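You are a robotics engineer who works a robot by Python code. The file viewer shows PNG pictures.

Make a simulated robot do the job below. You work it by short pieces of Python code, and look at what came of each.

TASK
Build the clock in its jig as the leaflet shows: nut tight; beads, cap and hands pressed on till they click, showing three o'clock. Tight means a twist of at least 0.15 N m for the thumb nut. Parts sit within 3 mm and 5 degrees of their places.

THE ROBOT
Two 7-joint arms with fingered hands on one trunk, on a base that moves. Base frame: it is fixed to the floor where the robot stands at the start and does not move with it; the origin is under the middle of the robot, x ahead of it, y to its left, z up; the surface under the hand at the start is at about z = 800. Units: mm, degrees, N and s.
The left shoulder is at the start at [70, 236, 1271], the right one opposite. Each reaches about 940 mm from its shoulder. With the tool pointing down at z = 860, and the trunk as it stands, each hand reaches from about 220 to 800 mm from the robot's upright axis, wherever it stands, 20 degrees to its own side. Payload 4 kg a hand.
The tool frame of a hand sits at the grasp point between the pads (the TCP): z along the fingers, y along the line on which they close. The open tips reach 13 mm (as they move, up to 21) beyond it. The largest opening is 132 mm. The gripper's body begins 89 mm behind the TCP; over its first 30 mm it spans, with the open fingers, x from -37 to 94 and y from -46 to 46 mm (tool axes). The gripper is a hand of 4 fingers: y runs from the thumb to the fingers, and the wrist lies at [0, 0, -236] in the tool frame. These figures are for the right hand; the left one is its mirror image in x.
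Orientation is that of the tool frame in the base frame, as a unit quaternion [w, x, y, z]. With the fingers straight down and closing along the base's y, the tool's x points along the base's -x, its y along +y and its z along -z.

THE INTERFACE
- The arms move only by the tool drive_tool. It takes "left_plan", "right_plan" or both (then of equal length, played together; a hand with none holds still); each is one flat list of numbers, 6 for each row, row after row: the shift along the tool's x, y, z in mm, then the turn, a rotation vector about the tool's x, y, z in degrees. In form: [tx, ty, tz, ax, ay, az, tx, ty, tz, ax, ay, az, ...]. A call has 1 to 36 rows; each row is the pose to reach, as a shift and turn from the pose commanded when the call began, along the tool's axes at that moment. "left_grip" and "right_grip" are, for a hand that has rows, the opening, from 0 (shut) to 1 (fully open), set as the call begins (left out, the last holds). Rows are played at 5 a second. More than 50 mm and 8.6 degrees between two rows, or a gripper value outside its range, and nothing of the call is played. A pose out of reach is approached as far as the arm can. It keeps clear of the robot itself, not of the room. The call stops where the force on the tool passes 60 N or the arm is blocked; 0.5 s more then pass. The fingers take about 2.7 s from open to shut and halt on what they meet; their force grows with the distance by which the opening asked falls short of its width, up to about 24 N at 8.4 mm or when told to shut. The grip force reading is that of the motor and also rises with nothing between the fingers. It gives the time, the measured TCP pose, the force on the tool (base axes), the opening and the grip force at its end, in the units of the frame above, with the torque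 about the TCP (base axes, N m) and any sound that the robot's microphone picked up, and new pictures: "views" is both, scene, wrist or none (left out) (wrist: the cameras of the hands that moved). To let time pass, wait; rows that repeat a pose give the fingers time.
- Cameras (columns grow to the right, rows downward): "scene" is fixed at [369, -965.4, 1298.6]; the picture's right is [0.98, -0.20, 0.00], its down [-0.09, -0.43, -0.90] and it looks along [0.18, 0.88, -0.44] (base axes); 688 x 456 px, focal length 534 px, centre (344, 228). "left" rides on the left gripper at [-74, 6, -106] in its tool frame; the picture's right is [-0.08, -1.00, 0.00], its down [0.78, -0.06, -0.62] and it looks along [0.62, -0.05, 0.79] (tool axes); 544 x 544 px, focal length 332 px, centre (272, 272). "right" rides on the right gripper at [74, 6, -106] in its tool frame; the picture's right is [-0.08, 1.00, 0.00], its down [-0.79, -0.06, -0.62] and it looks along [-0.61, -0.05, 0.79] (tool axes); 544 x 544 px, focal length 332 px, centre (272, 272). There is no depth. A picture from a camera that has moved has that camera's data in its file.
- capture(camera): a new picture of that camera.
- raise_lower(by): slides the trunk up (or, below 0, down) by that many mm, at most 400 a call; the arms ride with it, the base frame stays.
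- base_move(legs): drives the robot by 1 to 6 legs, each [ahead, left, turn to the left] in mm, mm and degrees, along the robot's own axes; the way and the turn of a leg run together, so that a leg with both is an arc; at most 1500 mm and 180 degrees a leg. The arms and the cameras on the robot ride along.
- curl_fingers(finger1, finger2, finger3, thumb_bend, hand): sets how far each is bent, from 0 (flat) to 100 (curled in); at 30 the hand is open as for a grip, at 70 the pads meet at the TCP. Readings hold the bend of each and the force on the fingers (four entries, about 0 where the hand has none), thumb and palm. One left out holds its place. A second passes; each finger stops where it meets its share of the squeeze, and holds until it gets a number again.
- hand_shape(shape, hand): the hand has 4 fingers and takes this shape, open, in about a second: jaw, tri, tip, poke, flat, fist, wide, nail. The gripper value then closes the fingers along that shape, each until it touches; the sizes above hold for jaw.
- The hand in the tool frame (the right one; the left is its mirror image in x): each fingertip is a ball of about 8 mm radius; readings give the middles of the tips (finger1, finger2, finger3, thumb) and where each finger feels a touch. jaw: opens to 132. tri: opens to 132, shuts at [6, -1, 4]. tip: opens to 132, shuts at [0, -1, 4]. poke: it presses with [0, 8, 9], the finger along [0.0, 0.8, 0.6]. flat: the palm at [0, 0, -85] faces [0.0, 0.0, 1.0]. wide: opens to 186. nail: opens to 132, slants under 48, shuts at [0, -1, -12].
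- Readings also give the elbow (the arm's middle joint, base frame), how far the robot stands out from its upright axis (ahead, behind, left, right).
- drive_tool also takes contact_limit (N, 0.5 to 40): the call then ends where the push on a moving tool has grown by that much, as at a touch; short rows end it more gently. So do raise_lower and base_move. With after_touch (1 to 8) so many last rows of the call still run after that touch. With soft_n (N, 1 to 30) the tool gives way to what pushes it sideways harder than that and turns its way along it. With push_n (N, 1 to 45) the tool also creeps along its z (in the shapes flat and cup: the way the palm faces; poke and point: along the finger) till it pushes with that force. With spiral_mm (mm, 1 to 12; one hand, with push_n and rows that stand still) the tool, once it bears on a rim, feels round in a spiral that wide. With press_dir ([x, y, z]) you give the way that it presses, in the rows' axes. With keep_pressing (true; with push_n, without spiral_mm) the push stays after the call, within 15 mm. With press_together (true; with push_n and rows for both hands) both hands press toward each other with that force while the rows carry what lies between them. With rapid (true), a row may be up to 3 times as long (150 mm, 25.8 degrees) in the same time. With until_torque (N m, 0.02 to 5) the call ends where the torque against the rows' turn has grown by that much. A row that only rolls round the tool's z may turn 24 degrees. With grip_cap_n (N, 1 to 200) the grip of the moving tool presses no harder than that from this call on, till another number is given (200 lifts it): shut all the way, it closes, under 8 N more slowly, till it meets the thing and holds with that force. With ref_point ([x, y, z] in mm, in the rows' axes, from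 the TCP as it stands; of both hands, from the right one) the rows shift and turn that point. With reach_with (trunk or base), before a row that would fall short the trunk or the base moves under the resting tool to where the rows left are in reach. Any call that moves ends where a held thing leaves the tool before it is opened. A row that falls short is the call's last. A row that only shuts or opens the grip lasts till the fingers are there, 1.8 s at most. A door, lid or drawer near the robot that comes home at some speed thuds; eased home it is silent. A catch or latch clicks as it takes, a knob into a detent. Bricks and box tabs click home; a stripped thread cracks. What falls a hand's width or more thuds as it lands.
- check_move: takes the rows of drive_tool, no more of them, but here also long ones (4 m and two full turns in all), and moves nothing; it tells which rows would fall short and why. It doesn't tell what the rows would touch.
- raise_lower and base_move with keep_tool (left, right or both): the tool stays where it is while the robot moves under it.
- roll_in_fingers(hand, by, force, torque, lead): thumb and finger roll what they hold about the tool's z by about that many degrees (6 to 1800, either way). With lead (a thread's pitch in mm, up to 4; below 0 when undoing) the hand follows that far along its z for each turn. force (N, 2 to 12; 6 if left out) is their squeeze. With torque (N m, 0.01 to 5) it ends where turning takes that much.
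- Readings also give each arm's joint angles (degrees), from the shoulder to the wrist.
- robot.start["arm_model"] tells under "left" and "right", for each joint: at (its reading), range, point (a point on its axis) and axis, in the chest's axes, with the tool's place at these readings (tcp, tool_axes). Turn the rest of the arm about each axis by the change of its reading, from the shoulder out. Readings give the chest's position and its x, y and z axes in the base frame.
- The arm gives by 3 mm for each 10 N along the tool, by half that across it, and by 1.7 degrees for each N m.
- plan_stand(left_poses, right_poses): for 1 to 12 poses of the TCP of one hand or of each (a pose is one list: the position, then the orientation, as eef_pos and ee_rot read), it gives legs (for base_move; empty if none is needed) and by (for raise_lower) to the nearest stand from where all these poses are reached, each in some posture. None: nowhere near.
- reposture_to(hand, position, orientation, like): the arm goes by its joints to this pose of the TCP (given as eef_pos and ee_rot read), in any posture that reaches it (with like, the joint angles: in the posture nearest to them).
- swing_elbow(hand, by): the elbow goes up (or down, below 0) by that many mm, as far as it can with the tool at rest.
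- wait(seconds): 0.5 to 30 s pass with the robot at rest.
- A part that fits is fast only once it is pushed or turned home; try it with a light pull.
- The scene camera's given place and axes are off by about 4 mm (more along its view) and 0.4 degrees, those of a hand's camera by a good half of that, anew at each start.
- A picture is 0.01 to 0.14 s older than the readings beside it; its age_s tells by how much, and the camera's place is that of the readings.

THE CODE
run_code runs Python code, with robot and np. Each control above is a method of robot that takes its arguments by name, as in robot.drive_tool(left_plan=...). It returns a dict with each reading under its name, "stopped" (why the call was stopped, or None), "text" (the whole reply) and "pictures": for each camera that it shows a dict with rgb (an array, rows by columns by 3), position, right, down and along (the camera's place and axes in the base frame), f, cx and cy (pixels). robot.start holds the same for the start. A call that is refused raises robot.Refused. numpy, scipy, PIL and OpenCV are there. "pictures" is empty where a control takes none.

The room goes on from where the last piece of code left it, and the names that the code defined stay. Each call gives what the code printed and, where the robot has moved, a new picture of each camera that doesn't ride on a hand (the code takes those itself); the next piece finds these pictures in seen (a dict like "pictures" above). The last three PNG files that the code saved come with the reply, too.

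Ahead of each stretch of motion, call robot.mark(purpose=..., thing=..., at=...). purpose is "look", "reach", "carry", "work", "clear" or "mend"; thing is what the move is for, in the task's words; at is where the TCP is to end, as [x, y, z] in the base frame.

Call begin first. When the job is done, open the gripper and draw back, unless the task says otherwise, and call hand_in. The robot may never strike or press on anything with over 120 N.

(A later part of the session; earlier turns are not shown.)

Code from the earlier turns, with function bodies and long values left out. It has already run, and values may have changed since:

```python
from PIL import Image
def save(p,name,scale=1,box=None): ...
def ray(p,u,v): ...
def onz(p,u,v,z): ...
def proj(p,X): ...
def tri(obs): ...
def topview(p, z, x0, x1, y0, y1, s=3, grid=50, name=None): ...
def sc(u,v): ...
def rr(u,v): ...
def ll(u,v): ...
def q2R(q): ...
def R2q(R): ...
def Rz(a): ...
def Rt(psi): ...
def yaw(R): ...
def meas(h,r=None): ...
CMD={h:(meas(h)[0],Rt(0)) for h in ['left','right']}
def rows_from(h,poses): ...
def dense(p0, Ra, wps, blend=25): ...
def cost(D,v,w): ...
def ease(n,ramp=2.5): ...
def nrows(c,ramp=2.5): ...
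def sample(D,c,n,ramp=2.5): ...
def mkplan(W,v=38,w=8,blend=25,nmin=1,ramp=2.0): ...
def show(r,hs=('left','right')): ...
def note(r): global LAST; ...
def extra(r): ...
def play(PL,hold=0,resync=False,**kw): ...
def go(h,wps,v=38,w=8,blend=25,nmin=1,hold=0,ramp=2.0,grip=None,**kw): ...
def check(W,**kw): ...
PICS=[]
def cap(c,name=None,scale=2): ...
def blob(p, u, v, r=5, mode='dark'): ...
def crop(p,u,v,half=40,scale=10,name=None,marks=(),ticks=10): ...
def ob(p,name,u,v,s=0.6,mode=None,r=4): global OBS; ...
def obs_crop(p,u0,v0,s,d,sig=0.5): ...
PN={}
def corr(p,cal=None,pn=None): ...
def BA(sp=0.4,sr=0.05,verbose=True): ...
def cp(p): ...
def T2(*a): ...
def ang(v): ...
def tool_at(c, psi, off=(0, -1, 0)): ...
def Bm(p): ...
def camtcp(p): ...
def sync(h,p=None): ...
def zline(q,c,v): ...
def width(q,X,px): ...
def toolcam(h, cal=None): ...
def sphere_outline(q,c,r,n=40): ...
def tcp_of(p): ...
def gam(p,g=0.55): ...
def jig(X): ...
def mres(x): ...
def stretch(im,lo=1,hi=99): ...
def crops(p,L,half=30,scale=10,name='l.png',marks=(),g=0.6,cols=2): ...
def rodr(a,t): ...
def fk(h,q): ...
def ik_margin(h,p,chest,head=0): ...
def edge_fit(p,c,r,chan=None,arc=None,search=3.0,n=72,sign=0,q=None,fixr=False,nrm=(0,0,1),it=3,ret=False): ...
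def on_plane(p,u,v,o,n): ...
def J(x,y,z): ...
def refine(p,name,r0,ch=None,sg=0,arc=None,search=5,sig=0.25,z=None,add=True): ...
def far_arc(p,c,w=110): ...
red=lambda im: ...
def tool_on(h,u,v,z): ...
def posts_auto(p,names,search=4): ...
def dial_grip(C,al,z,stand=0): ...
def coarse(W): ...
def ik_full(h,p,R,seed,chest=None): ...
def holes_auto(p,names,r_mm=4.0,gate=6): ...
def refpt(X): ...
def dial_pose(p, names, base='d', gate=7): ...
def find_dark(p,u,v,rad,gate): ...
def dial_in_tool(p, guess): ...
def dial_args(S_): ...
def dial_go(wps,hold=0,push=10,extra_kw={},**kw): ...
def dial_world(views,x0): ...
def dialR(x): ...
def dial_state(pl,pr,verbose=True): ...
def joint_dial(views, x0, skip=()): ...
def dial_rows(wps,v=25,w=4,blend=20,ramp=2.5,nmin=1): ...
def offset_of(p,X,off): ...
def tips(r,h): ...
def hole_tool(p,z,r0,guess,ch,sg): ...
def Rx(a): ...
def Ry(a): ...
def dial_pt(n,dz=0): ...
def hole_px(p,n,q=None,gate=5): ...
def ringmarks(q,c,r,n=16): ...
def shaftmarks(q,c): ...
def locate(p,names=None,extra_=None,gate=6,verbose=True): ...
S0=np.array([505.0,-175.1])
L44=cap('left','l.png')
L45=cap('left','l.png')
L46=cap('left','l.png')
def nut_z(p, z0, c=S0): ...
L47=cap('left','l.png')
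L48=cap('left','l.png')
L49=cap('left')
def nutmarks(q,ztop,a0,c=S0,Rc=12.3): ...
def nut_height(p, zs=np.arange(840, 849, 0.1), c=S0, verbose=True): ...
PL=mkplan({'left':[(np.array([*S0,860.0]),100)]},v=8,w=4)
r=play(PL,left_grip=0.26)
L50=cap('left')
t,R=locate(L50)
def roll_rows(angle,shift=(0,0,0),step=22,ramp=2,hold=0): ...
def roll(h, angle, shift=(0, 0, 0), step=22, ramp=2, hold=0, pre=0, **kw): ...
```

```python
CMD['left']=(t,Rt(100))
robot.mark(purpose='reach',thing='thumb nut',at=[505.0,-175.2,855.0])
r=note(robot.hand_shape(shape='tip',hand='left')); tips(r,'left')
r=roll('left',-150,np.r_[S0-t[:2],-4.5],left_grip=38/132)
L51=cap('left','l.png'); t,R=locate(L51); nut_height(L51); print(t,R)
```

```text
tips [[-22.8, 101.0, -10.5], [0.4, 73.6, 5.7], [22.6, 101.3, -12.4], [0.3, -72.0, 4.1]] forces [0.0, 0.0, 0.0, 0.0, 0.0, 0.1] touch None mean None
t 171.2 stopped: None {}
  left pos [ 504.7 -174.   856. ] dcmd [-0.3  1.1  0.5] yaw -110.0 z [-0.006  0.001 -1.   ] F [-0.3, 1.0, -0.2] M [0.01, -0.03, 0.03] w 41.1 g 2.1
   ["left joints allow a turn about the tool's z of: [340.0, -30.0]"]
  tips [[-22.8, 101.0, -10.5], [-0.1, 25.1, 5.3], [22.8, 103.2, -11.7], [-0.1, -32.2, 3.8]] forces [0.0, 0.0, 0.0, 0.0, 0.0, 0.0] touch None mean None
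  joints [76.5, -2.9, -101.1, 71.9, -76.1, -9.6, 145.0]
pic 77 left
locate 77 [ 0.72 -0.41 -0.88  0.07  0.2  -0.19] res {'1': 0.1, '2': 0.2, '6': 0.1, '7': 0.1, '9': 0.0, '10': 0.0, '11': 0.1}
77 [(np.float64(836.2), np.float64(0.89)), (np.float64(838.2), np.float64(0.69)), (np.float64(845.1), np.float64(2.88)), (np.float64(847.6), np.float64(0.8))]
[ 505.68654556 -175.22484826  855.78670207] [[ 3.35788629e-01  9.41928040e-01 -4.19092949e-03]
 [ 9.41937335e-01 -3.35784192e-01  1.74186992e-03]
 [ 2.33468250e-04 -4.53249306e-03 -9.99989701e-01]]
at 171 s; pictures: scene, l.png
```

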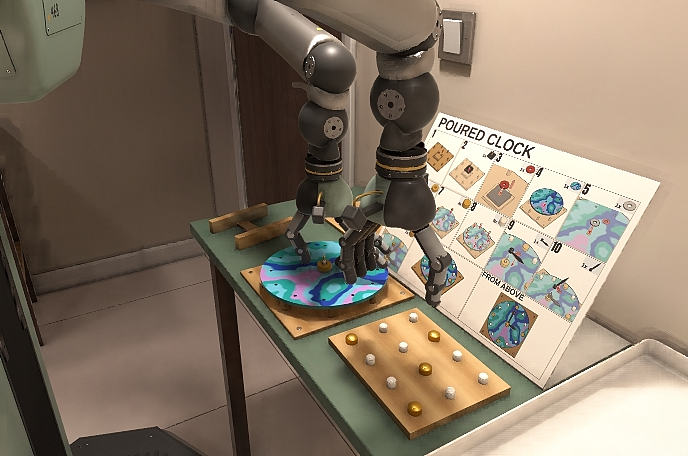

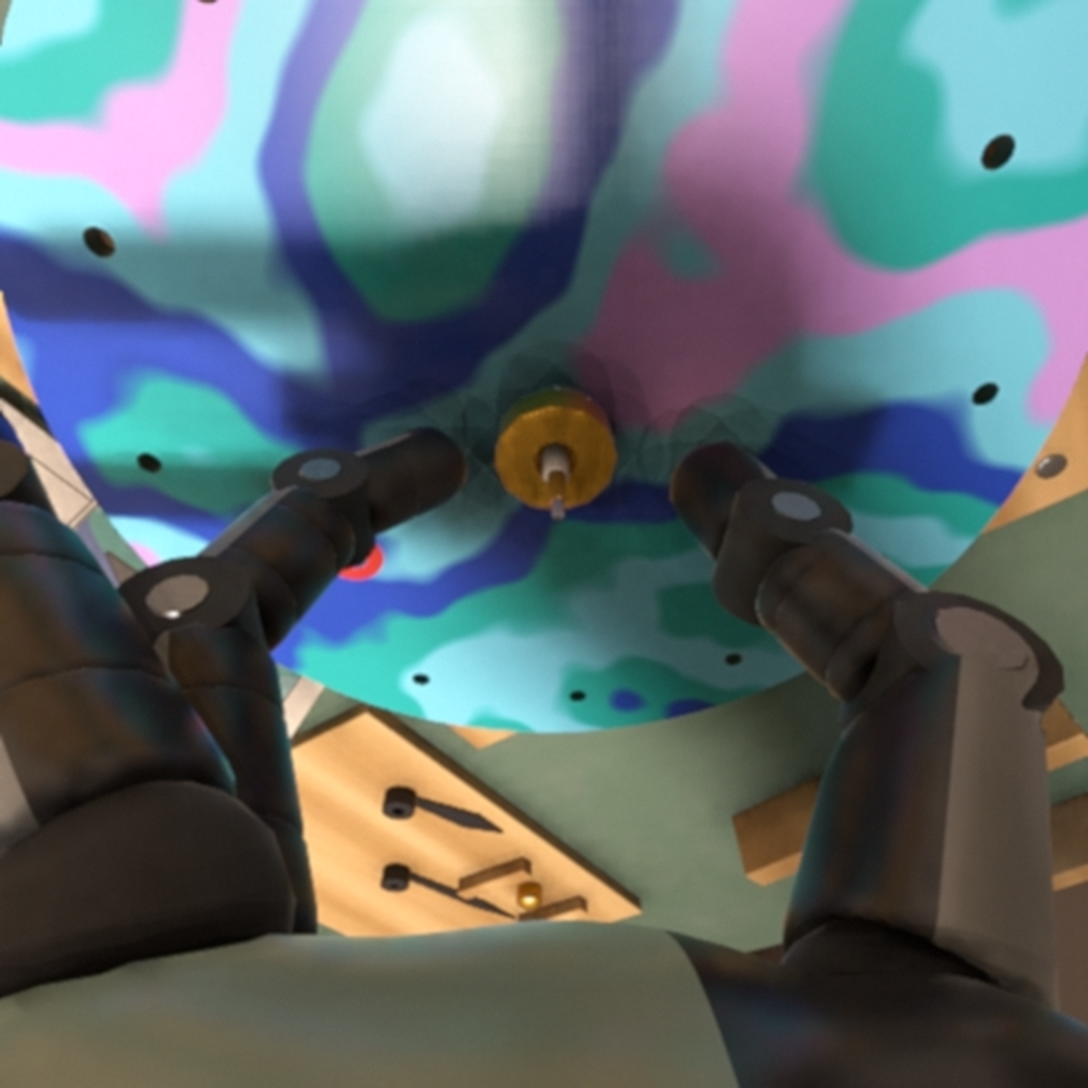

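```python
S0=np.array([505.0,-175.55]); CMD['left']=(t,Rt(250))
r=go('left',[(np.r_[S0,845.5],None)],v=1.6,contact_limit=2.5,hold=1); tips(r,'left')
L52=cap('left','l.png'); t,R=locate(L52); nut_height(L52); print(t)
```

```text
t 173.3 stopped: stopped in row 8 (left hand): the force on the tool changed by as much as was asked; the commanded pose now lies on the row's line, as far along as the tool got {}
  left pos [ 506.2 -176.1  847.8] dcmd [0. 0. 0.] yaw -110.1 z [-0.005  0.004 -1.   ] F [0.7, 0.0, -1.0] M [0.0, -0.01, -0.02] w 38.2 g 0.1
   ["left joints allow a turn about the tool's z of: [340.0, -30.0]", "stopped in row 8 (left hand): the force on the tool changed by as much as was asked; the commanded pose now lies on the row's line, as far along as the tool got"]
  tips [[-23.5, 102.9, -13.4], [-0.5, 27.6, 4.7], [22.9, 101.8, -10.6], [-0.1, -28.9, 3.8]] forces [0.0, 0.4, 0.0, 0.0, 0.1, 0.1] touch [None, [-1.3, 26.6, 14.3], None, None] mean None
pic 78 left
locate 78 [-1.07 -0.9   0.38  0.02  0.05 -0.24] res {'1': 0.1, '2': 0.1, '6': 0.1, '7': 0.0, '9': 0.0, '10': 0.1, '11': 0.0}
78 [(np.float64(836.4), np.float64(0.84)), (np.float64(838.3), np.float64(0.69)), (np.float64(845.2), np.float64(2.46)), (np.float64(847.4), np.float64(0.77))]
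[ 505.73401033 -175.28247274  847.32345119]
at 173 s; pictures: scene, l.png
```

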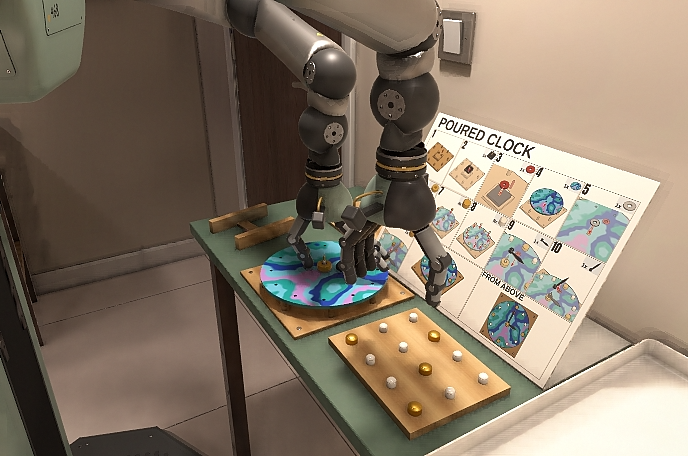

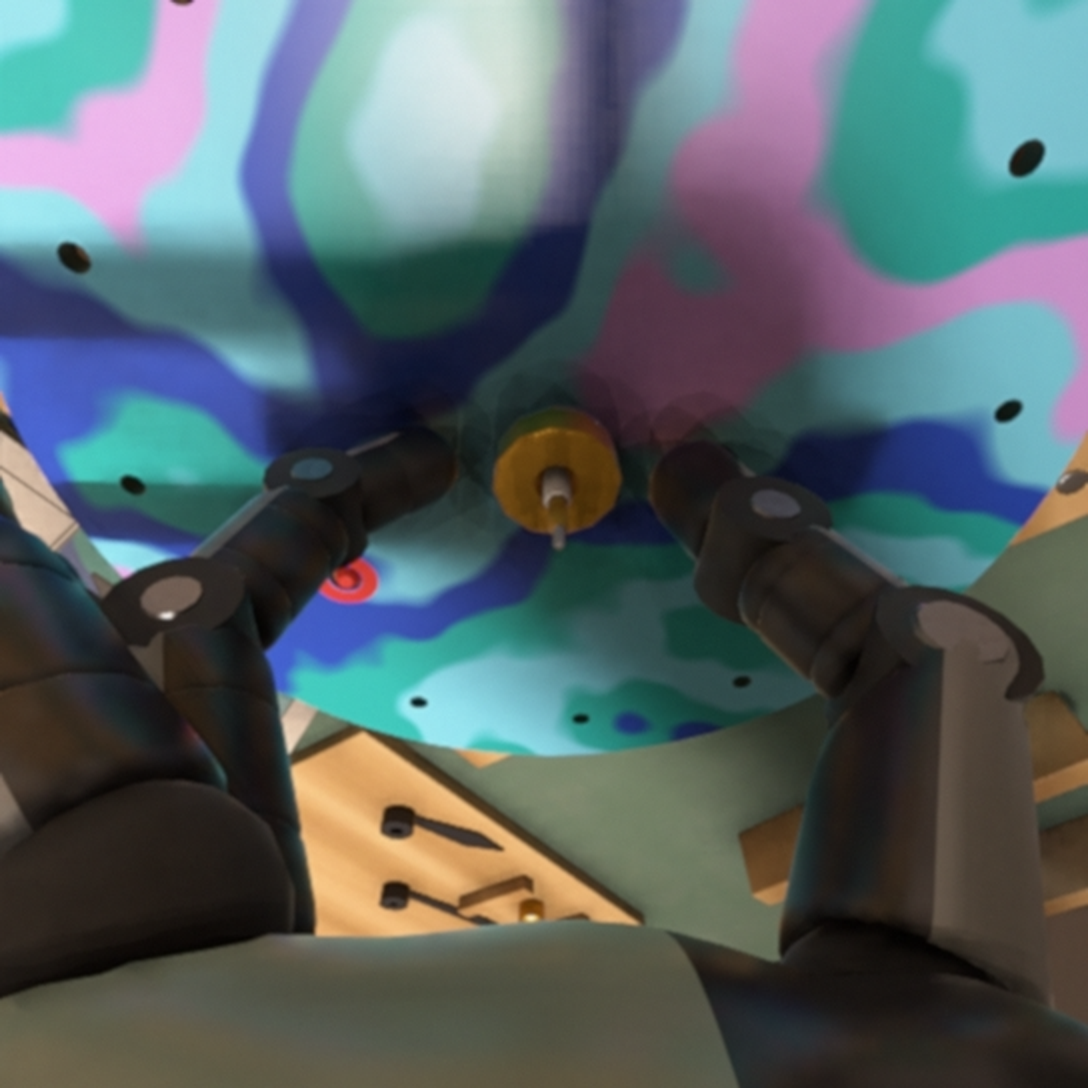

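```python
CMD['left']=(t,Rt(250))
robot.mark(purpose='work',thing='thumb nut',at=[505.0,-175.5,848.5])
r=go('left',[(np.r_[S0,849.3],None)],v=1.5,hold=3,grip=0.0,grip_cap_n=8); tips(r,'left')
L53=cap('left'); t,R=locate(L53); print(t)
if 15<r['left_grip_width']<28:
    r=roll('left',320,(0,0,-0.8),step=18,until_torque=0.12)
    L54=cap('left','l.png'); t,R=locate(L54); nut_height(L54); print(t)
```

```text
t 176.2 stopped: None {}
  left pos [ 503.1 -176.2  848.5] dcmd [-1.9 -0.6 -0.8] yaw -110.1 z [-0.005  0.004 -1.   ] F [-0.4, 0.1, -1.9] M [0.01, 0.02, -0.01] w 21.1 g 8.1
   ["left joints allow a turn about the tool's z of: [340.0, -30.0]"]
  tips [[-22.9, 77.9, 4.2], [-0.7, 18.0, 5.5], [22.7, 84.0, 0.6], [-0.7, -18.9, 3.1]] forces [0.0, 6.0, 0.0, 0.0, 6.3, 0.0] touch [None, [-0.9, 11.4, 5.4], None, [2.3, -11.9, 2.8]] mean [-0.25, 0.56, -1.77]
pic 79 left
locate 79 [-0.78  1.4   0.4   0.64  0.14 -1.08] res {'2': 0.4, '6': 0.1, '7': 0.2, '9': 0.1, '10': 0.2, '11': 0.3}
[ 504.63269488 -175.93176996  847.59328354]
t 180.6 stopped: None {}
  left pos [ 503.8 -175.   847.9] dcmd [-1.2  0.6 -0.6] yaw -70.0 z [ 0.001  0.004 -1.   ] F [0.0, 0.2, -2.1] M [0.03, -0.01, 0.02] w 20.5 g 8.0
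   ["left joints allow a turn about the tool's z of: [20.0, -350.0]"]
  tips [[-22.9, 76.8, 4.5], [-0.7, 18.0, 5.5], [23.3, 79.2, 4.0], [-0.7, -18.9, 3.1]] forces [0.1, 6.6, 0.0, 0.1, 6.3, 0.0] touch [None, [-0.2, 13.7, 4.9], None, [1.3, -11.5, 3.4]] mean None
  joints [95.0, -11.4, -131.0, 79.3, -49.3, 11.7, -156.6]
pic 80 left
locate 80 [-1.26 -0.99  0.16  0.06  0.66 -1.14] res {'1': 0.2, '5': 0.2, '6': 0.2, '8': 0.2, '9': 0.1, '10': 0.3}
80 [(np.float64(832.9), np.float64(0.47)), (np.float64(836.5), np.float64(0.94)), (np.float64(837.8), np.float64(0.83)), (np.float64(844.9), np.float64(2.51)), (np.float64(847.1), np.float64(1.53))]
[ 504.7617969  -175.72286517  847.48222184]
at 181 s; pictures: scene, l.png
```

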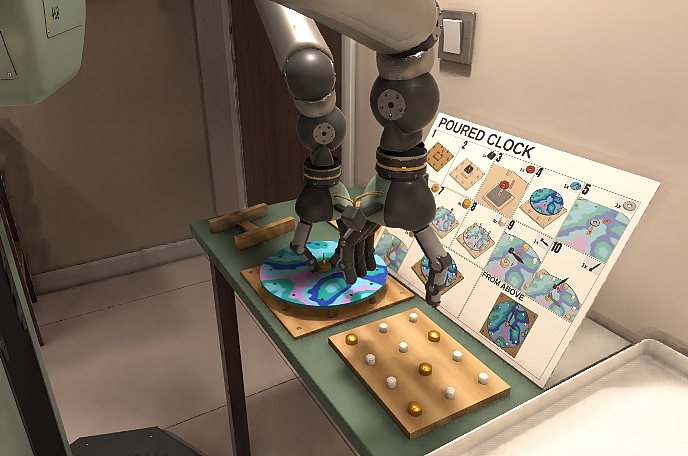

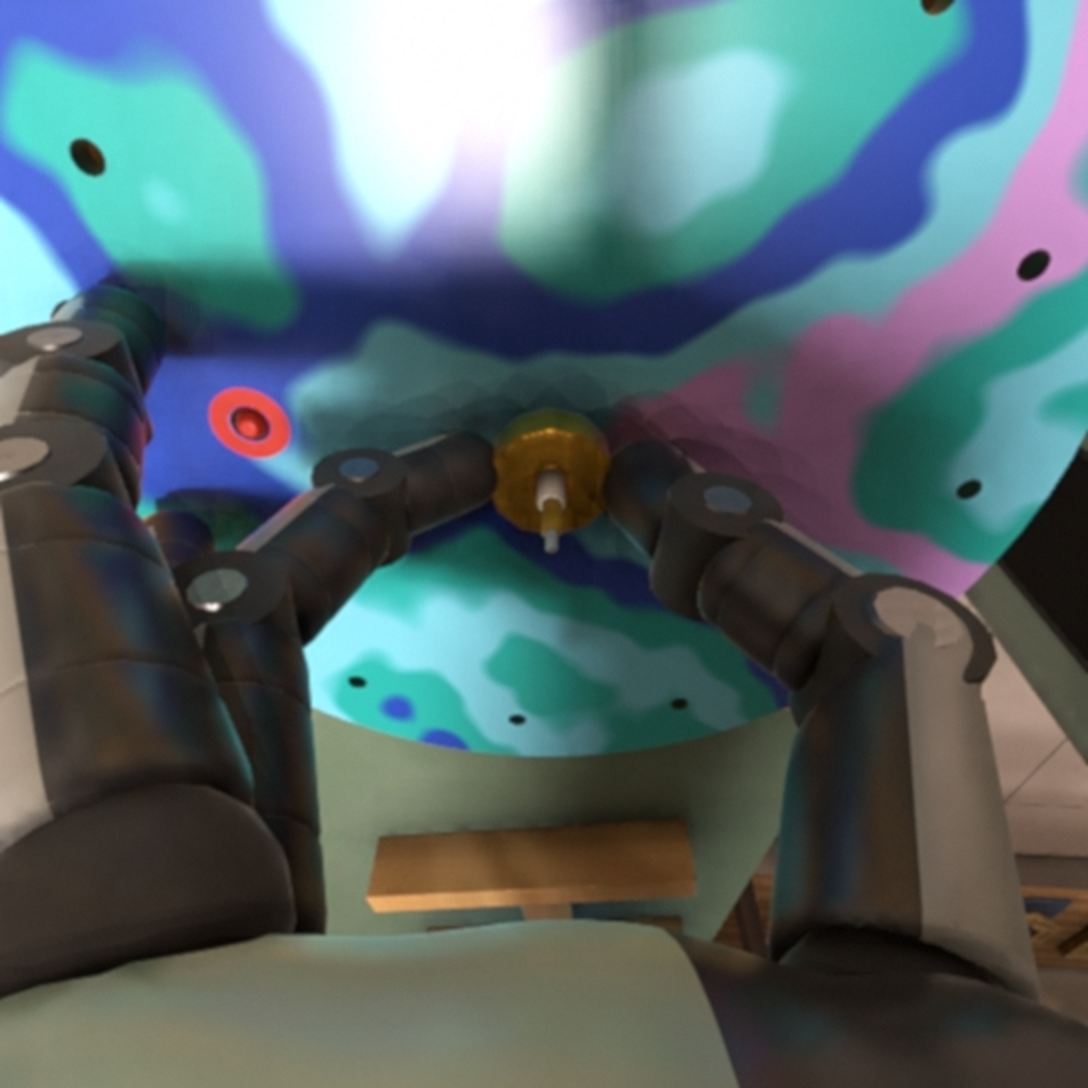

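```python
def nutview(ps,name='s.png',zt=845.5):
    ims=[]
    for p in ps:
        q=cp(p); u,v=proj(q,[*S0,845]); crops(p,[(u,v)],40,7,'tmp.png',marks=shaftmarks(q,S0)[-48:]+ringmarks(q,[*S0,zt],4.15)+ringmarks(q,[*S0,zt],12.1,24),cols=1)
        ims.append(np.array(Image.open('tmp.png')))
    while len(ims)%2: ims.append(ims[0]*0)
    Image.fromarray(np.vstack([np.hstack(ims[i:i+2]) for i in range(0,len(ims),2)])).save(name)
nutview([L50,L52,L53,L54])
for p in (L50,L52,L53,L54): nut_height(p,c=S0)
```

```text
76 [(np.float64(835.6), np.float64(0.85)), (np.float64(838.6), np.float64(0.66)), (np.float64(845.9), np.float64(4.37))]
78 [(np.float64(837.3), np.float64(0.82)), (np.float64(839.2), np.float64(0.68)), (np.float64(846.0), np.float64(2.46)), (np.float64(848.2), np.float64(0.73))]
79 [(np.float64(833.2), np.float64(0.42)), (np.float64(836.9), np.float64(1.23)), (np.float64(839.0), np.float64(0.8)), (np.float64(845.7), np.float64(2.16)), (np.float64(848.1), np.float64(0.42))]
80 [(np.float64(833.9), np.float64(0.48)), (np.float64(837.3), np.float64(0.96)), (np.float64(838.6), np.float64(0.85)), (np.float64(845.6), np.float64(2.53)), (np.float64(847.7), np.float64(1.58))]
at 181 s; pictures: tmp.png, s.png
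```

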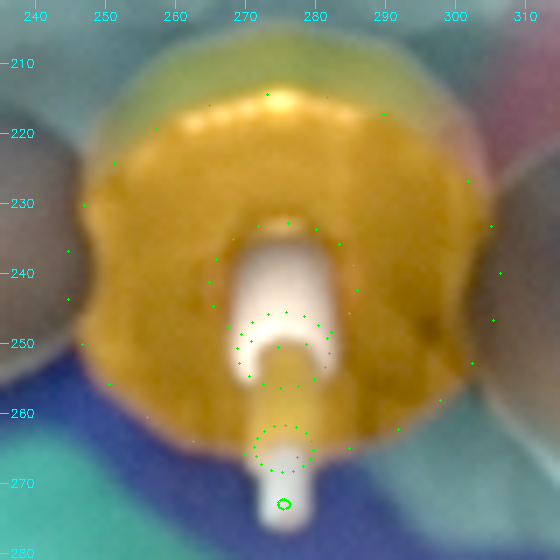

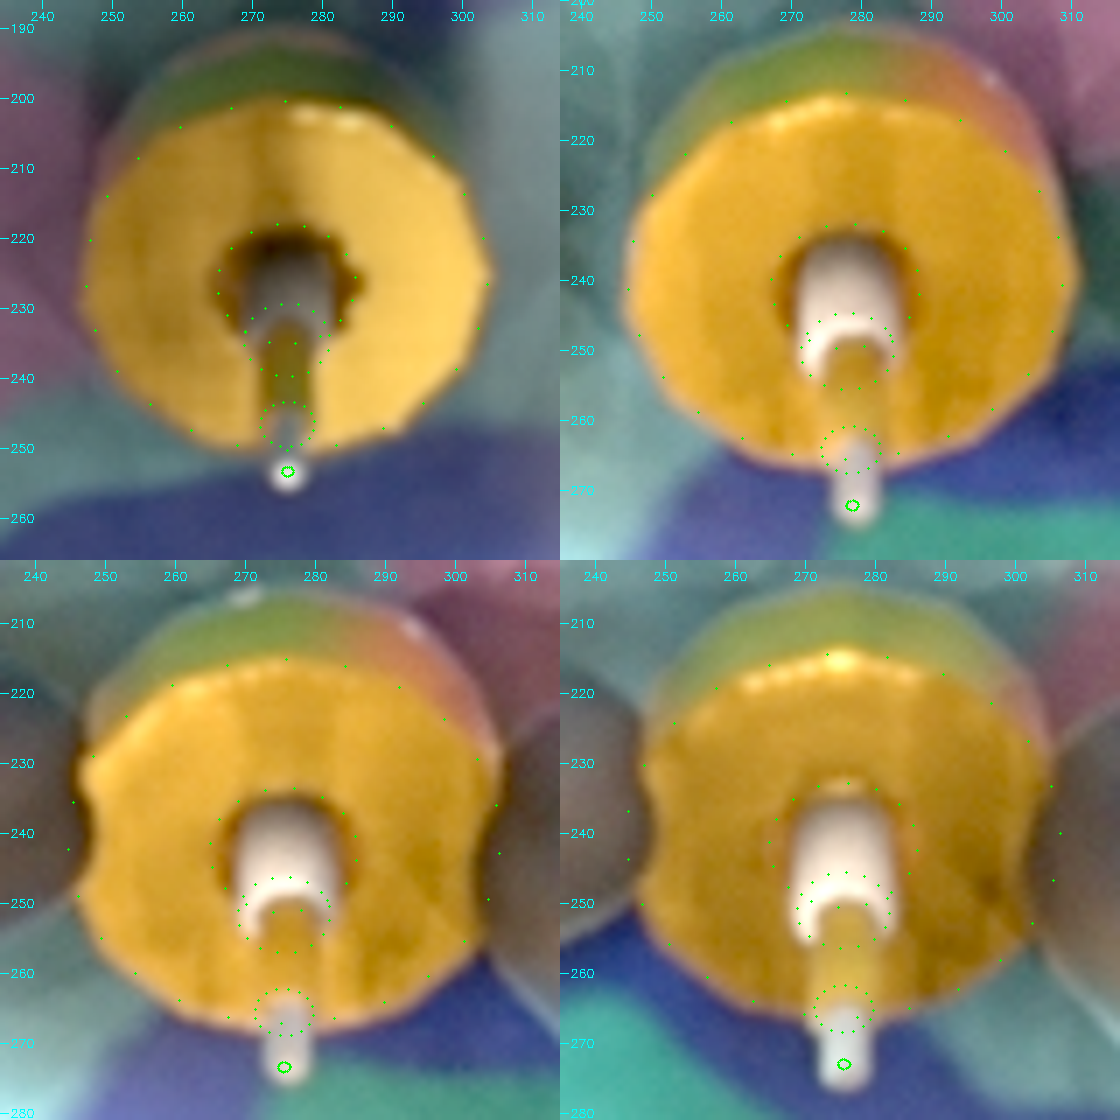

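```python
def nut_stroke(z,ang=335,capn=8,tq=0.12,lead=0.7):
    global Lx,t,R
    # open and wind back
    r=roll('left',-ang,np.r_[S0,z]-t,step=23,ramp=1,pre=1,left_grip=31/132)
    Lx=cap('left'); t,R=locate(Lx); nut_height(Lx,c=S0); print('t',t.round(2)); CMD['left']=(t,CMD['left'][1])
    d=np.r_[S0,z]-t
    if np.linalg.norm(d)>3: print('off',d); return None
    p0,R0=CMD['left']; sh=R0.T@d
    rows=np.array(roll_rows(ang,(0,0,lead*ang/360*0.5),22,1)).reshape(-1,6); rows[:,:3]+=sh
    rows=np.vstack([np.r_[sh,0,0,0],np.r_[sh,0,0,0],rows])
    r=note(robot.drive_tool(left_plan=[float(x) for x in rows.ravel()],left_grip=0.0,grip_cap_n=capn,until_torque=tq))
    CMD['left']=(p0+d,Rt(yaw(meas('left',r)[1])) if r['stopped'] else R0@Rz(ang))
    show(r,['left']); print('  ',extra(r)); tips(r,'left'); print('  joints',r['left_joint angles'])
    Ly=cap('left','l.png'); t,R=locate(Ly); nut_height(Ly,c=S0); print('t',t.round(2)); CMD['left']=(t,CMD['left'][1])
    return r
CMD['left']=(t,CMD['left'][1])
r=nut_stroke(848.4)
nutview(PICS[-2:])
```

```text
t 185.2 stopped: None {}
  left pos [ 505.2 -174.4  849.6] dcmd [0.2 1.2 1.2] yaw -94.6 z [-0.003  0.003 -1.   ] F [0.8, 0.8, 0.0] M [0.0, 0.01, 0.03] w 30.8 g 0.1
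   ["left joints allow a turn about the tool's z of: [360.0, -10.0]"]
  tips [[-23.0, 102.6, -12.1], [-0.1, 23.6, 5.5], [23.2, 101.9, -12.9], [-0.2, -24.3, 4.2]] forces [0.0, 0.0, 0.0, 0.0, 0.0, 0.0] touch None mean None
  joints [74.0, -2.8, -98.7, 70.4, -77.2, -12.5, 158.5]
pic 81 left
locate 81 [-3.28 -0.51 -0.31  0.08  0.65 -0.83] res {'1': 0.1, '2': 0.2, '5': 0.1, '6': 0.0, '7': 0.1, '9': 0.0, '10': 0.1, '11': 0.2}
81 [(np.float64(833.3), np.float64(0.47)), (np.float64(837.0), np.float64(1.01)), (np.float64(838.7), np.float64(0.82)), (np.float64(845.5), np.float64(2.77)), (np.float64(847.8), np.float64(1.3))]
t [ 505.9  -175.58  849.32]
t 190.0 stopped: None {}
  left pos [ 502.6 -174.9  848.1] dcmd [-2.4  0.7 -0.3] yaw -70.0 z [ 0.  0. -1.] F [1.6, 1.3, -0.7] M [-0.02, -0.04, 0.01] w 17.7 g 8.3
   ["left joints allow a turn about the tool's z of: [20.0, -350.0]"]
  tips [[-22.7, 79.4, 2.7], [0.1, 17.3, 4.5], [22.9, 77.2, 3.4], [0.2, -19.3, 3.2]] forces [0.0, 8.8, 0.0, 0.1, 7.1, 0.1] touch [None, [-0.8, 11.9, 7.0], None, [1.0, -12.4, 4.0]] mean None
  joints [95.3, -11.7, -131.9, 79.5, -48.1, 12.0, -156.0]
pic 82 left
locate 82 [-1.21 -1.5  -0.28 -0.    0.7  -1.09] res {'1': 0.2, '5': 0.3, '6': 0.4, '7': 16.5, '8': 0.4, '9': 0.2, '10': 0.4}
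82 [(np.float64(832.7), np.float64(0.56)), (np.float64(836.5), np.float64(0.73)), (np.float64(844.5), np.float64(2.59)), (np.float64(846.8), np.float64(1.48))]
t [ 504.7  -176.27  847.81]
at 190 s; pictures: scene, l.png, tmp.png, s.png
```

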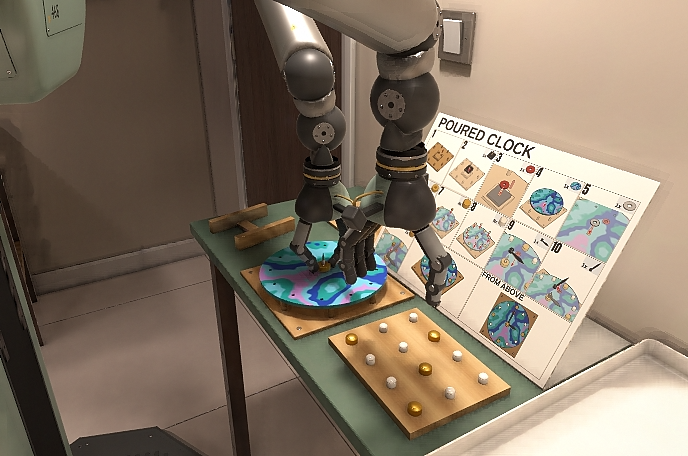

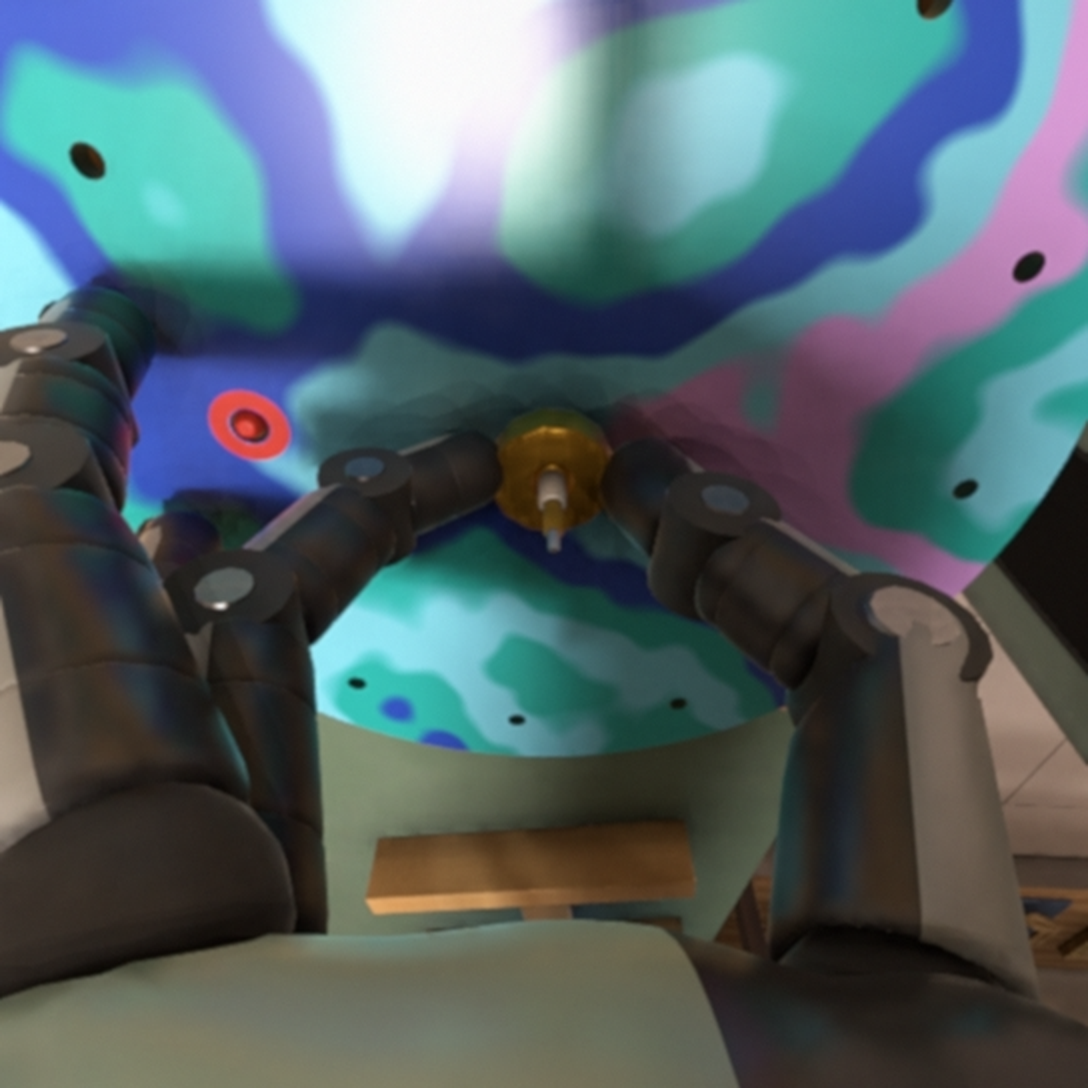

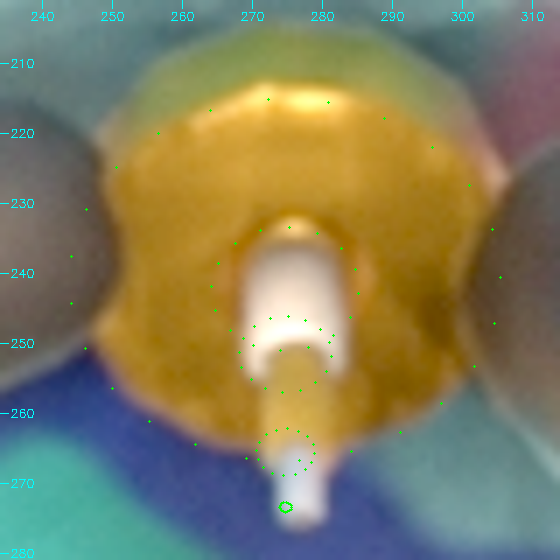

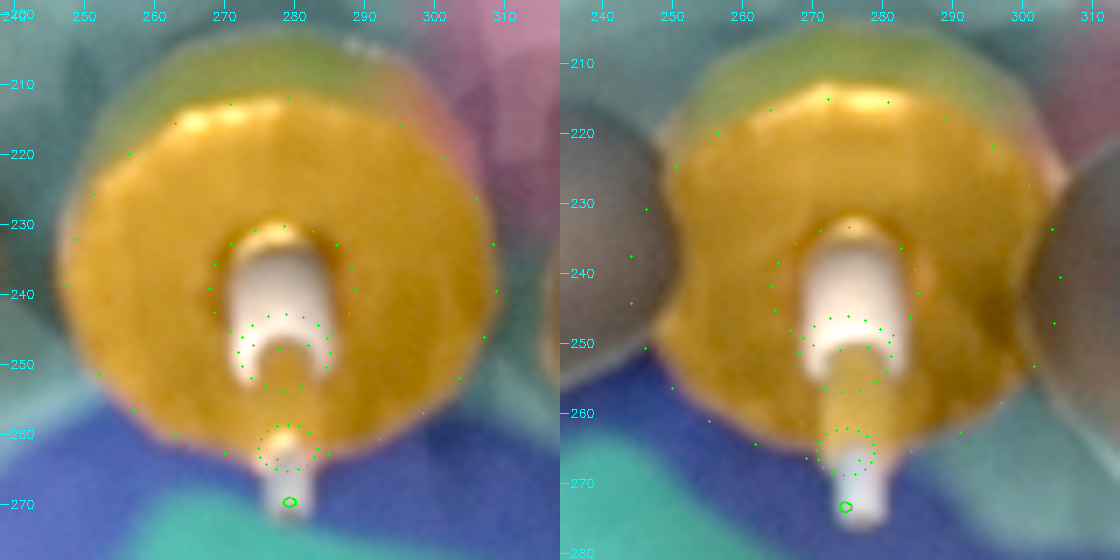

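```python
for k in range(2):
    r=nut_stroke(848.2)
    if r is None or r['stopped'] or not 14<r['left_grip_width']<26: break
nutview(PICS[-4:])
```

```text
t 194.9 stopped: None {}
  left pos [ 502.  -174.7  849.9] dcmd [-3.   0.9  1.7] yaw -94.9 z [-0.004  0.004 -1.   ] F [0.2, -0.2, -0.6] M [-0.03, 0.04, 0.02] w 31.2 g 0.0
   ["left joints allow a turn about the tool's z of: [360.0, -10.0]"]
  tips [[-22.8, 94.9, -5.9], [-0.2, 24.1, 5.4], [23.5, 100.8, -9.5], [-0.2, -25.5, 4.3]] forces [0.0, 0.0, 0.0, 0.0, 0.0, 0.0] touch None mean None
  joints [75.3, -2.8, -100.3, 71.8, -76.4, -11.0, 159.6]
pic 83 left
locate 83 [-3.42 -2.06 -0.18  0.16  0.99 -1.13] res {'1': 0.1, '2': 0.2, '5': 0.1, '6': 0.0, '7': 0.1, '9': 0.1, '10': 0.1, '11': 0.1}
83 [(np.float64(832.9), np.float64(0.5)), (np.float64(836.1), np.float64(0.78)), (np.float64(844.2), np.float64(2.3)), (np.float64(846.8), np.float64(0.83)), (np.float64(848.4), np.float64(0.65))]
t [ 504.49 -175.9   848.9 ]
t 199.9 stopped: None {}
  left pos [ 502.9 -174.9  850.5] dcmd [-2.1  0.7  2.3] yaw -70.0 z [ 0.002  0.003 -1.   ] F [0.1, -0.4, 5.5] M [0.04, -0.04, -0.02] w 19.5 g 4.6
   ["left joints allow a turn about the tool's z of: [20.0, -350.0]"]
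  tips [[-22.8, 87.1, -0.9], [-0.4, 16.9, 4.0], [23.4, 87.7, -0.7], [-0.4, -18.5, 2.8]] forces [0.0, 5.5, 0.1, 0.0, 5.6, 0.1] touch [None, [0.0, 12.2, 8.1], None, [0.8, -10.2, 6.7]] mean None
  joints [94.1, -11.1, -130.2, 78.8, -50.4, 10.9, -157.5]
pic 84 left
locate 84 [-2.97 -1.09 -0.07 -0.01  0.9  -1.33] res {'1': 0.2, '5': 0.2, '6': 0.2, '8': 0.2, '9': 0.0, '10': 0.1, '12': 0.2}
84 [(np.float64(831.5), np.float64(0.52)), (np.float64(832.5), np.float64(0.53)), (np.float64(836.1), np.float64(0.65)), (np.float64(843.3), np.float64(2.82)), (np.float64(845.8), np.float64(1.42)), (np.float64(847.1), np.float64(1.11))]
t [ 504.73 -175.76  850.49]
t 205.4 stopped: None {}
  left pos [ 505.1 -173.9  846.6] dcmd [ 0.1  1.7 -1.6] yaw -95.1 z [ 0.  0. -1.] F [1.1, -0.3, 2.2] M [0.01, -0.09, 0.02] w 31.6 g 0.0
   ["left joints allow a turn about the tool's z of: [360.0, -20.0]"]
  tips [[-23.3, 101.4, -11.9], [-0.3, 23.2, 5.2], [23.7, 103.0, -12.1], [0.3, -25.3, 3.5]] forces [0.1, 2.3, 0.1, 0.0, 0.9, 0.0] touch [None, [-0.8, 21.4, 13.5], None, [2.0, -27.8, 13.5]] mean None
  joints [74.3, -2.6, -99.5, 70.8, -76.5, -12.1, 158.4]
pic 85 left
locate 85 [-0.97  0.53  0.05  0.09  0.37 -0.19] res {'1': 0.1, '2': 0.2, '5': 0.1, '6': 0.1, '7': 0.1, '9': 0.1, '10': 0.0, '11': 0.1}
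85 [(np.float64(831.1), np.float64(0.58)), (np.float64(835.3), np.float64(0.77)), (np.float64(838.4), np.float64(0.46)), (np.float64(843.4), np.float64(2.24)), (np.float64(845.9), np.float64(0.85))]
t [ 505.33 -175.43  847.23]
t 210.2 stopped: None {}
  left pos [ 504.  -172.8  846.4] dcmd [-1.   2.8 -1.8] yaw -70.0 z [-0.006  0.002 -1.   ] F [-0.1, -0.2, 1.0] M [-0.01, 0.05, 0.05] w 20.5 g 7.5
   ["left joints allow a turn about the tool's z of: [20.0, -350.0]"]
  tips [[-22.6, 77.7, 2.8], [-0.5, 16.7, 4.6], [23.4, 78.0, 4.7], [-0.3, -19.4, 3.4]] forces [0.1, 6.6, 0.0, 0.1, 8.9, 0.0] touch [None, [0.2, 11.0, 4.7], None, [0.2, -14.6, 7.1]] mean None
  joints [94.7, -12.1, -132.7, 78.5, -47.7, 12.5, -156.5]
pic 86 left
locate 86 [-3.48  0.33 -0.86  0.06  1.16 -1.64] res {'1': 0.2, '5': 0.2, '6': 0.2, '8': 0.1, '9': 0.1, '10': 0.3}
86 [(np.float64(830.5), np.float64(0.53)), (np.float64(835.3), np.float64(0.67)), (np.float64(842.2), np.float64(1.89)), (np.float64(844.9), np.float64(0.75)), (np.float64(846.6), np.float64(0.54))]
t [ 505.18 -174.92  847.04]
at 210 s; pictures: scene, l.png, tmp.png, s.png
```

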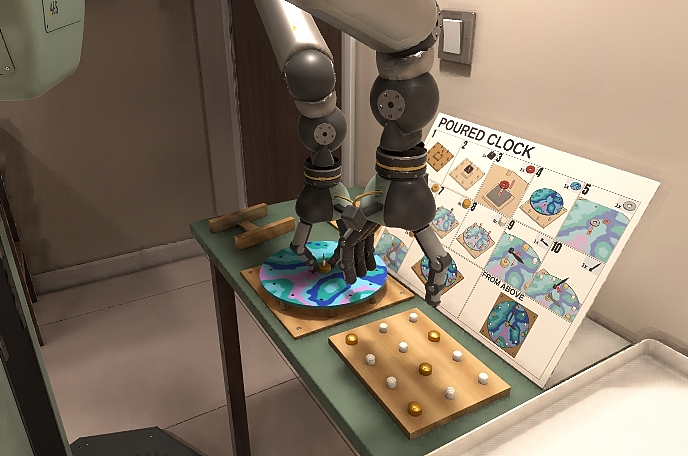

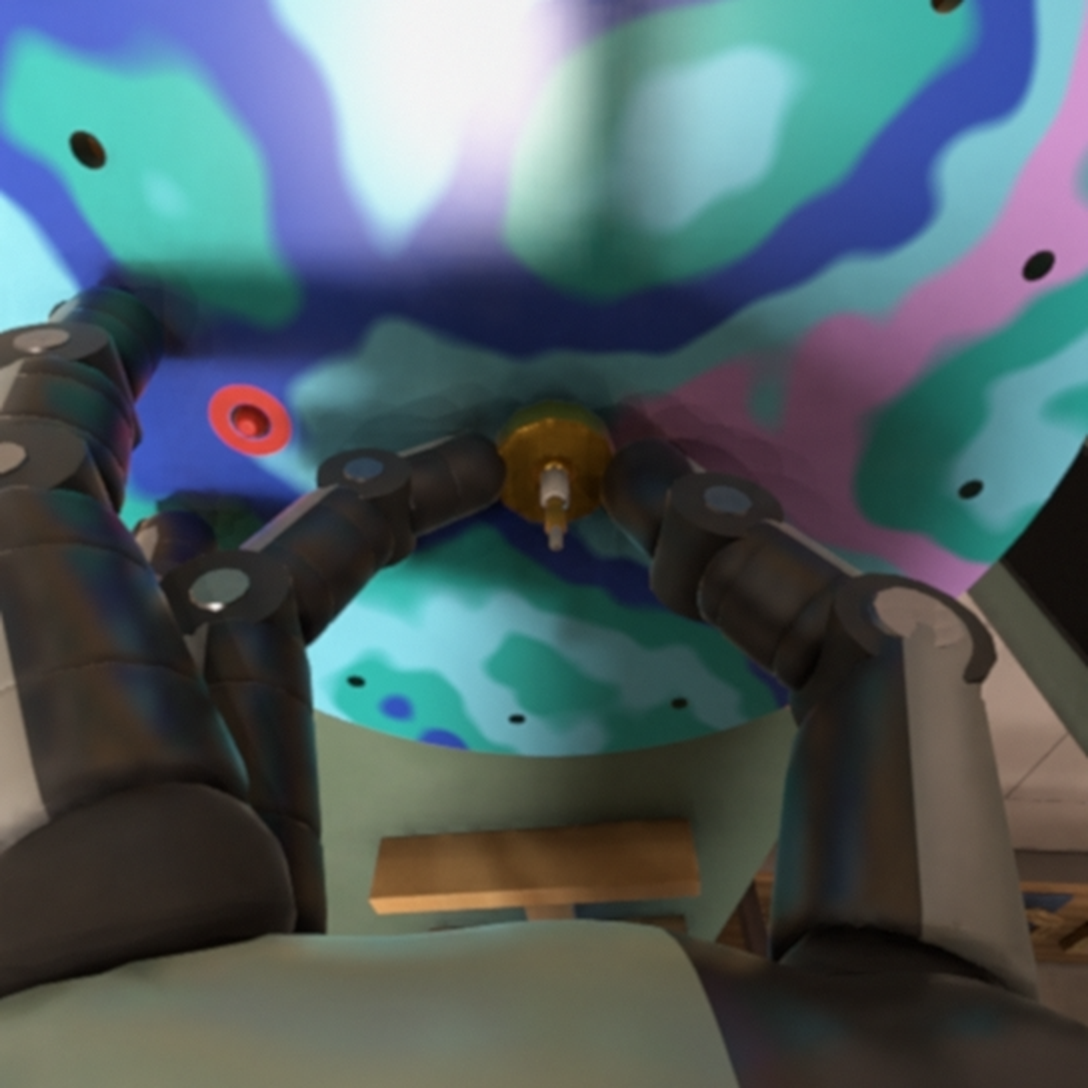

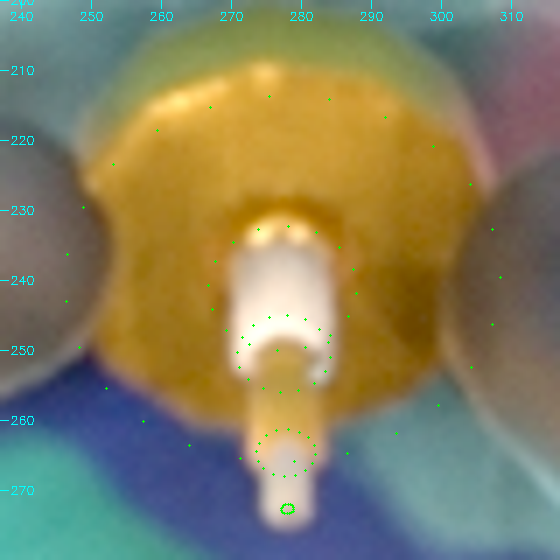

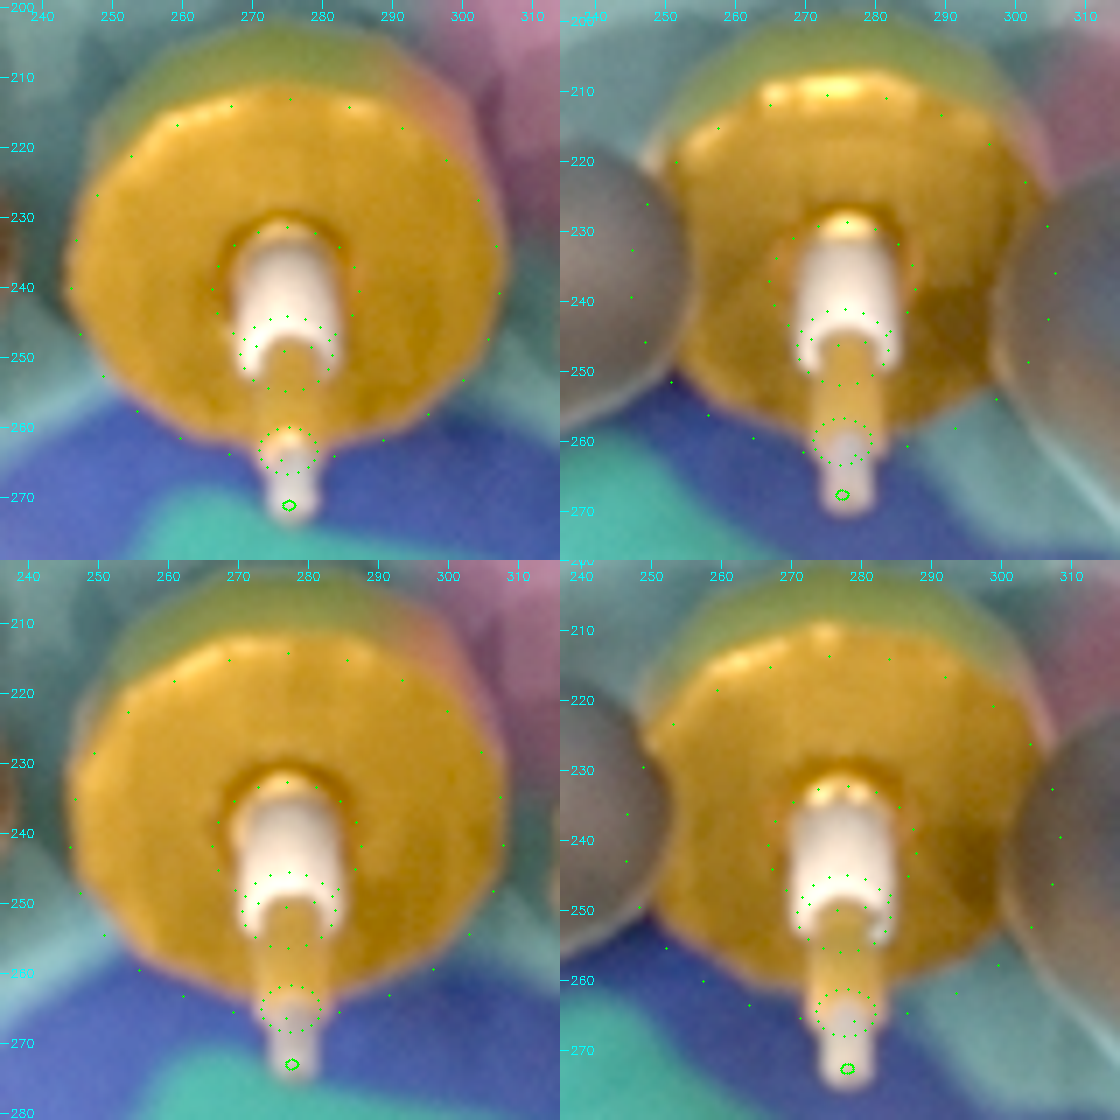

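```python
r=roll('left',-300,np.r_[S0,848.6]-t,step=23,ramp=1,pre=1,left_grip=31/132)
Lx=cap('left'); t,R=locate(Lx); nut_height(Lx,c=S0); print('t',t.round(2)); CMD['left']=(t,CMD['left'][1])
d=np.r_[S0,847.4]-t; p0,R0=CMD['left']; sh=R0.T@d
rows=np.array(roll_rows(300,(0,0,0),12,1)).reshape(-1,6); rows[:,:3]+=sh
rows=np.vstack([np.r_[sh,0,0,0],np.r_[sh,0,0,0],rows]); print(len(rows),d)
if np.linalg.norm(d)<3.5:
    r=note(robot.drive_tool(left_plan=[float(x) for x in rows.ravel()],left_grip=0.0,grip_cap_n=10,until_torque=0.12))
    CMD['left']=(p0+d,Rt(yaw(meas('left',r)[1])))
    show(r,['left']); print('  ',extra(r)); tips(r,'left'); print('  joints',r['left_joint angles'])
    Ly=cap('left','l.png'); t,R=locate(Ly); nut_height(Ly,c=S0); print('t',t.round(2))
```

```text
t 214.7 stopped: None {}
  left pos [ 504.  -173.2  847.4] dcmd [-1.   2.4 -1.2] yaw -129.7 z [-0.004  0.003 -1.   ] F [-0.6, -0.8, -0.1] M [0.01, -0.02, 0.05] w 31.7 g 0.0
   ["left joints allow a turn about the tool's z of: [320.0, -50.0]"]
  tips [[-23.3, 102.4, -12.2], [0.2, 22.9, 4.7], [23.1, 103.2, -12.2], [0.2, -24.6, 3.3]] forces [0.0, 0.0, 0.0, 0.0, 0.1, 0.1] touch None mean None
  joints [76.1, -3.1, -102.7, 71.4, -74.3, -9.5, 125.0]
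pic 87 left
locate 87 [-2.41  0.68 -0.16  0.05  0.51 -0.75] res {'2': 0.2, '3': 0.3, '7': 0.1, '8': 0.1, '10': 0.1, '11': 0.1, '12': 0.2}
87 [(np.float64(831.3), np.float64(0.46)), (np.float64(834.8), np.float64(0.75)), (np.float64(842.5), np.float64(3.04))]
t [ 505.97 -175.65  847.44]
28 [-0.97037522  0.09917401 -0.04155879]
t 221.6 stopped: stopped in row 25 (left hand): the torque grew by the amount asked; the commanded pose is now the measured one {}
  left pos [ 499.9 -170.9  851.7] dcmd [-5.1  4.7  4.3] yaw -23.8 z [-0.011  0.008 -1.   ] F [-0.9, 3.4, 3.5] M [-0.01, 0.03, 0.03] w 18.4 g 10.0
   ["left joints allow a turn about the tool's z of: [70.0, -300.0]", 'stopped in row 25 (left hand): the torque grew by the amount asked; the commanded pose is now the measured one']
  tips [[-23.4, 78.4, 4.4], [0.5, 12.7, 2.8], [23.0, 78.3, 3.8], [-0.4, -12.7, 0.4]] forces [0.0, 6.9, 0.0, 0.1, 5.9, 0.1] touch [None, [-4.0, 10.0, 10.2], None, [-2.9, -14.0, 11.2]] mean None
  joints [92.1, -9.2, -126.3, 78.4, -54.7, 9.3, -114.1]
pic 88 left
locate 88 [-0.85 -0.54 -0.43 -0.02  0.54 -0.89] res {'3': 0.2, '4': 0.1, '5': 0.2, '7': 0.1, '8': 0.1, '10': 0.1, '11': 0.2}
88 [(np.float64(829.5), np.float64(0.6)), (np.float64(834.5), np.float64(0.86)), (np.float64(837.8), np.float64(0.47)), (np.float64(841.8), np.float64(2.95)), (np.float64(844.4), np.float64(1.56))]
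t [ 501.3  -172.04  852.01]
at 222 s; pictures: scene, l.png
```

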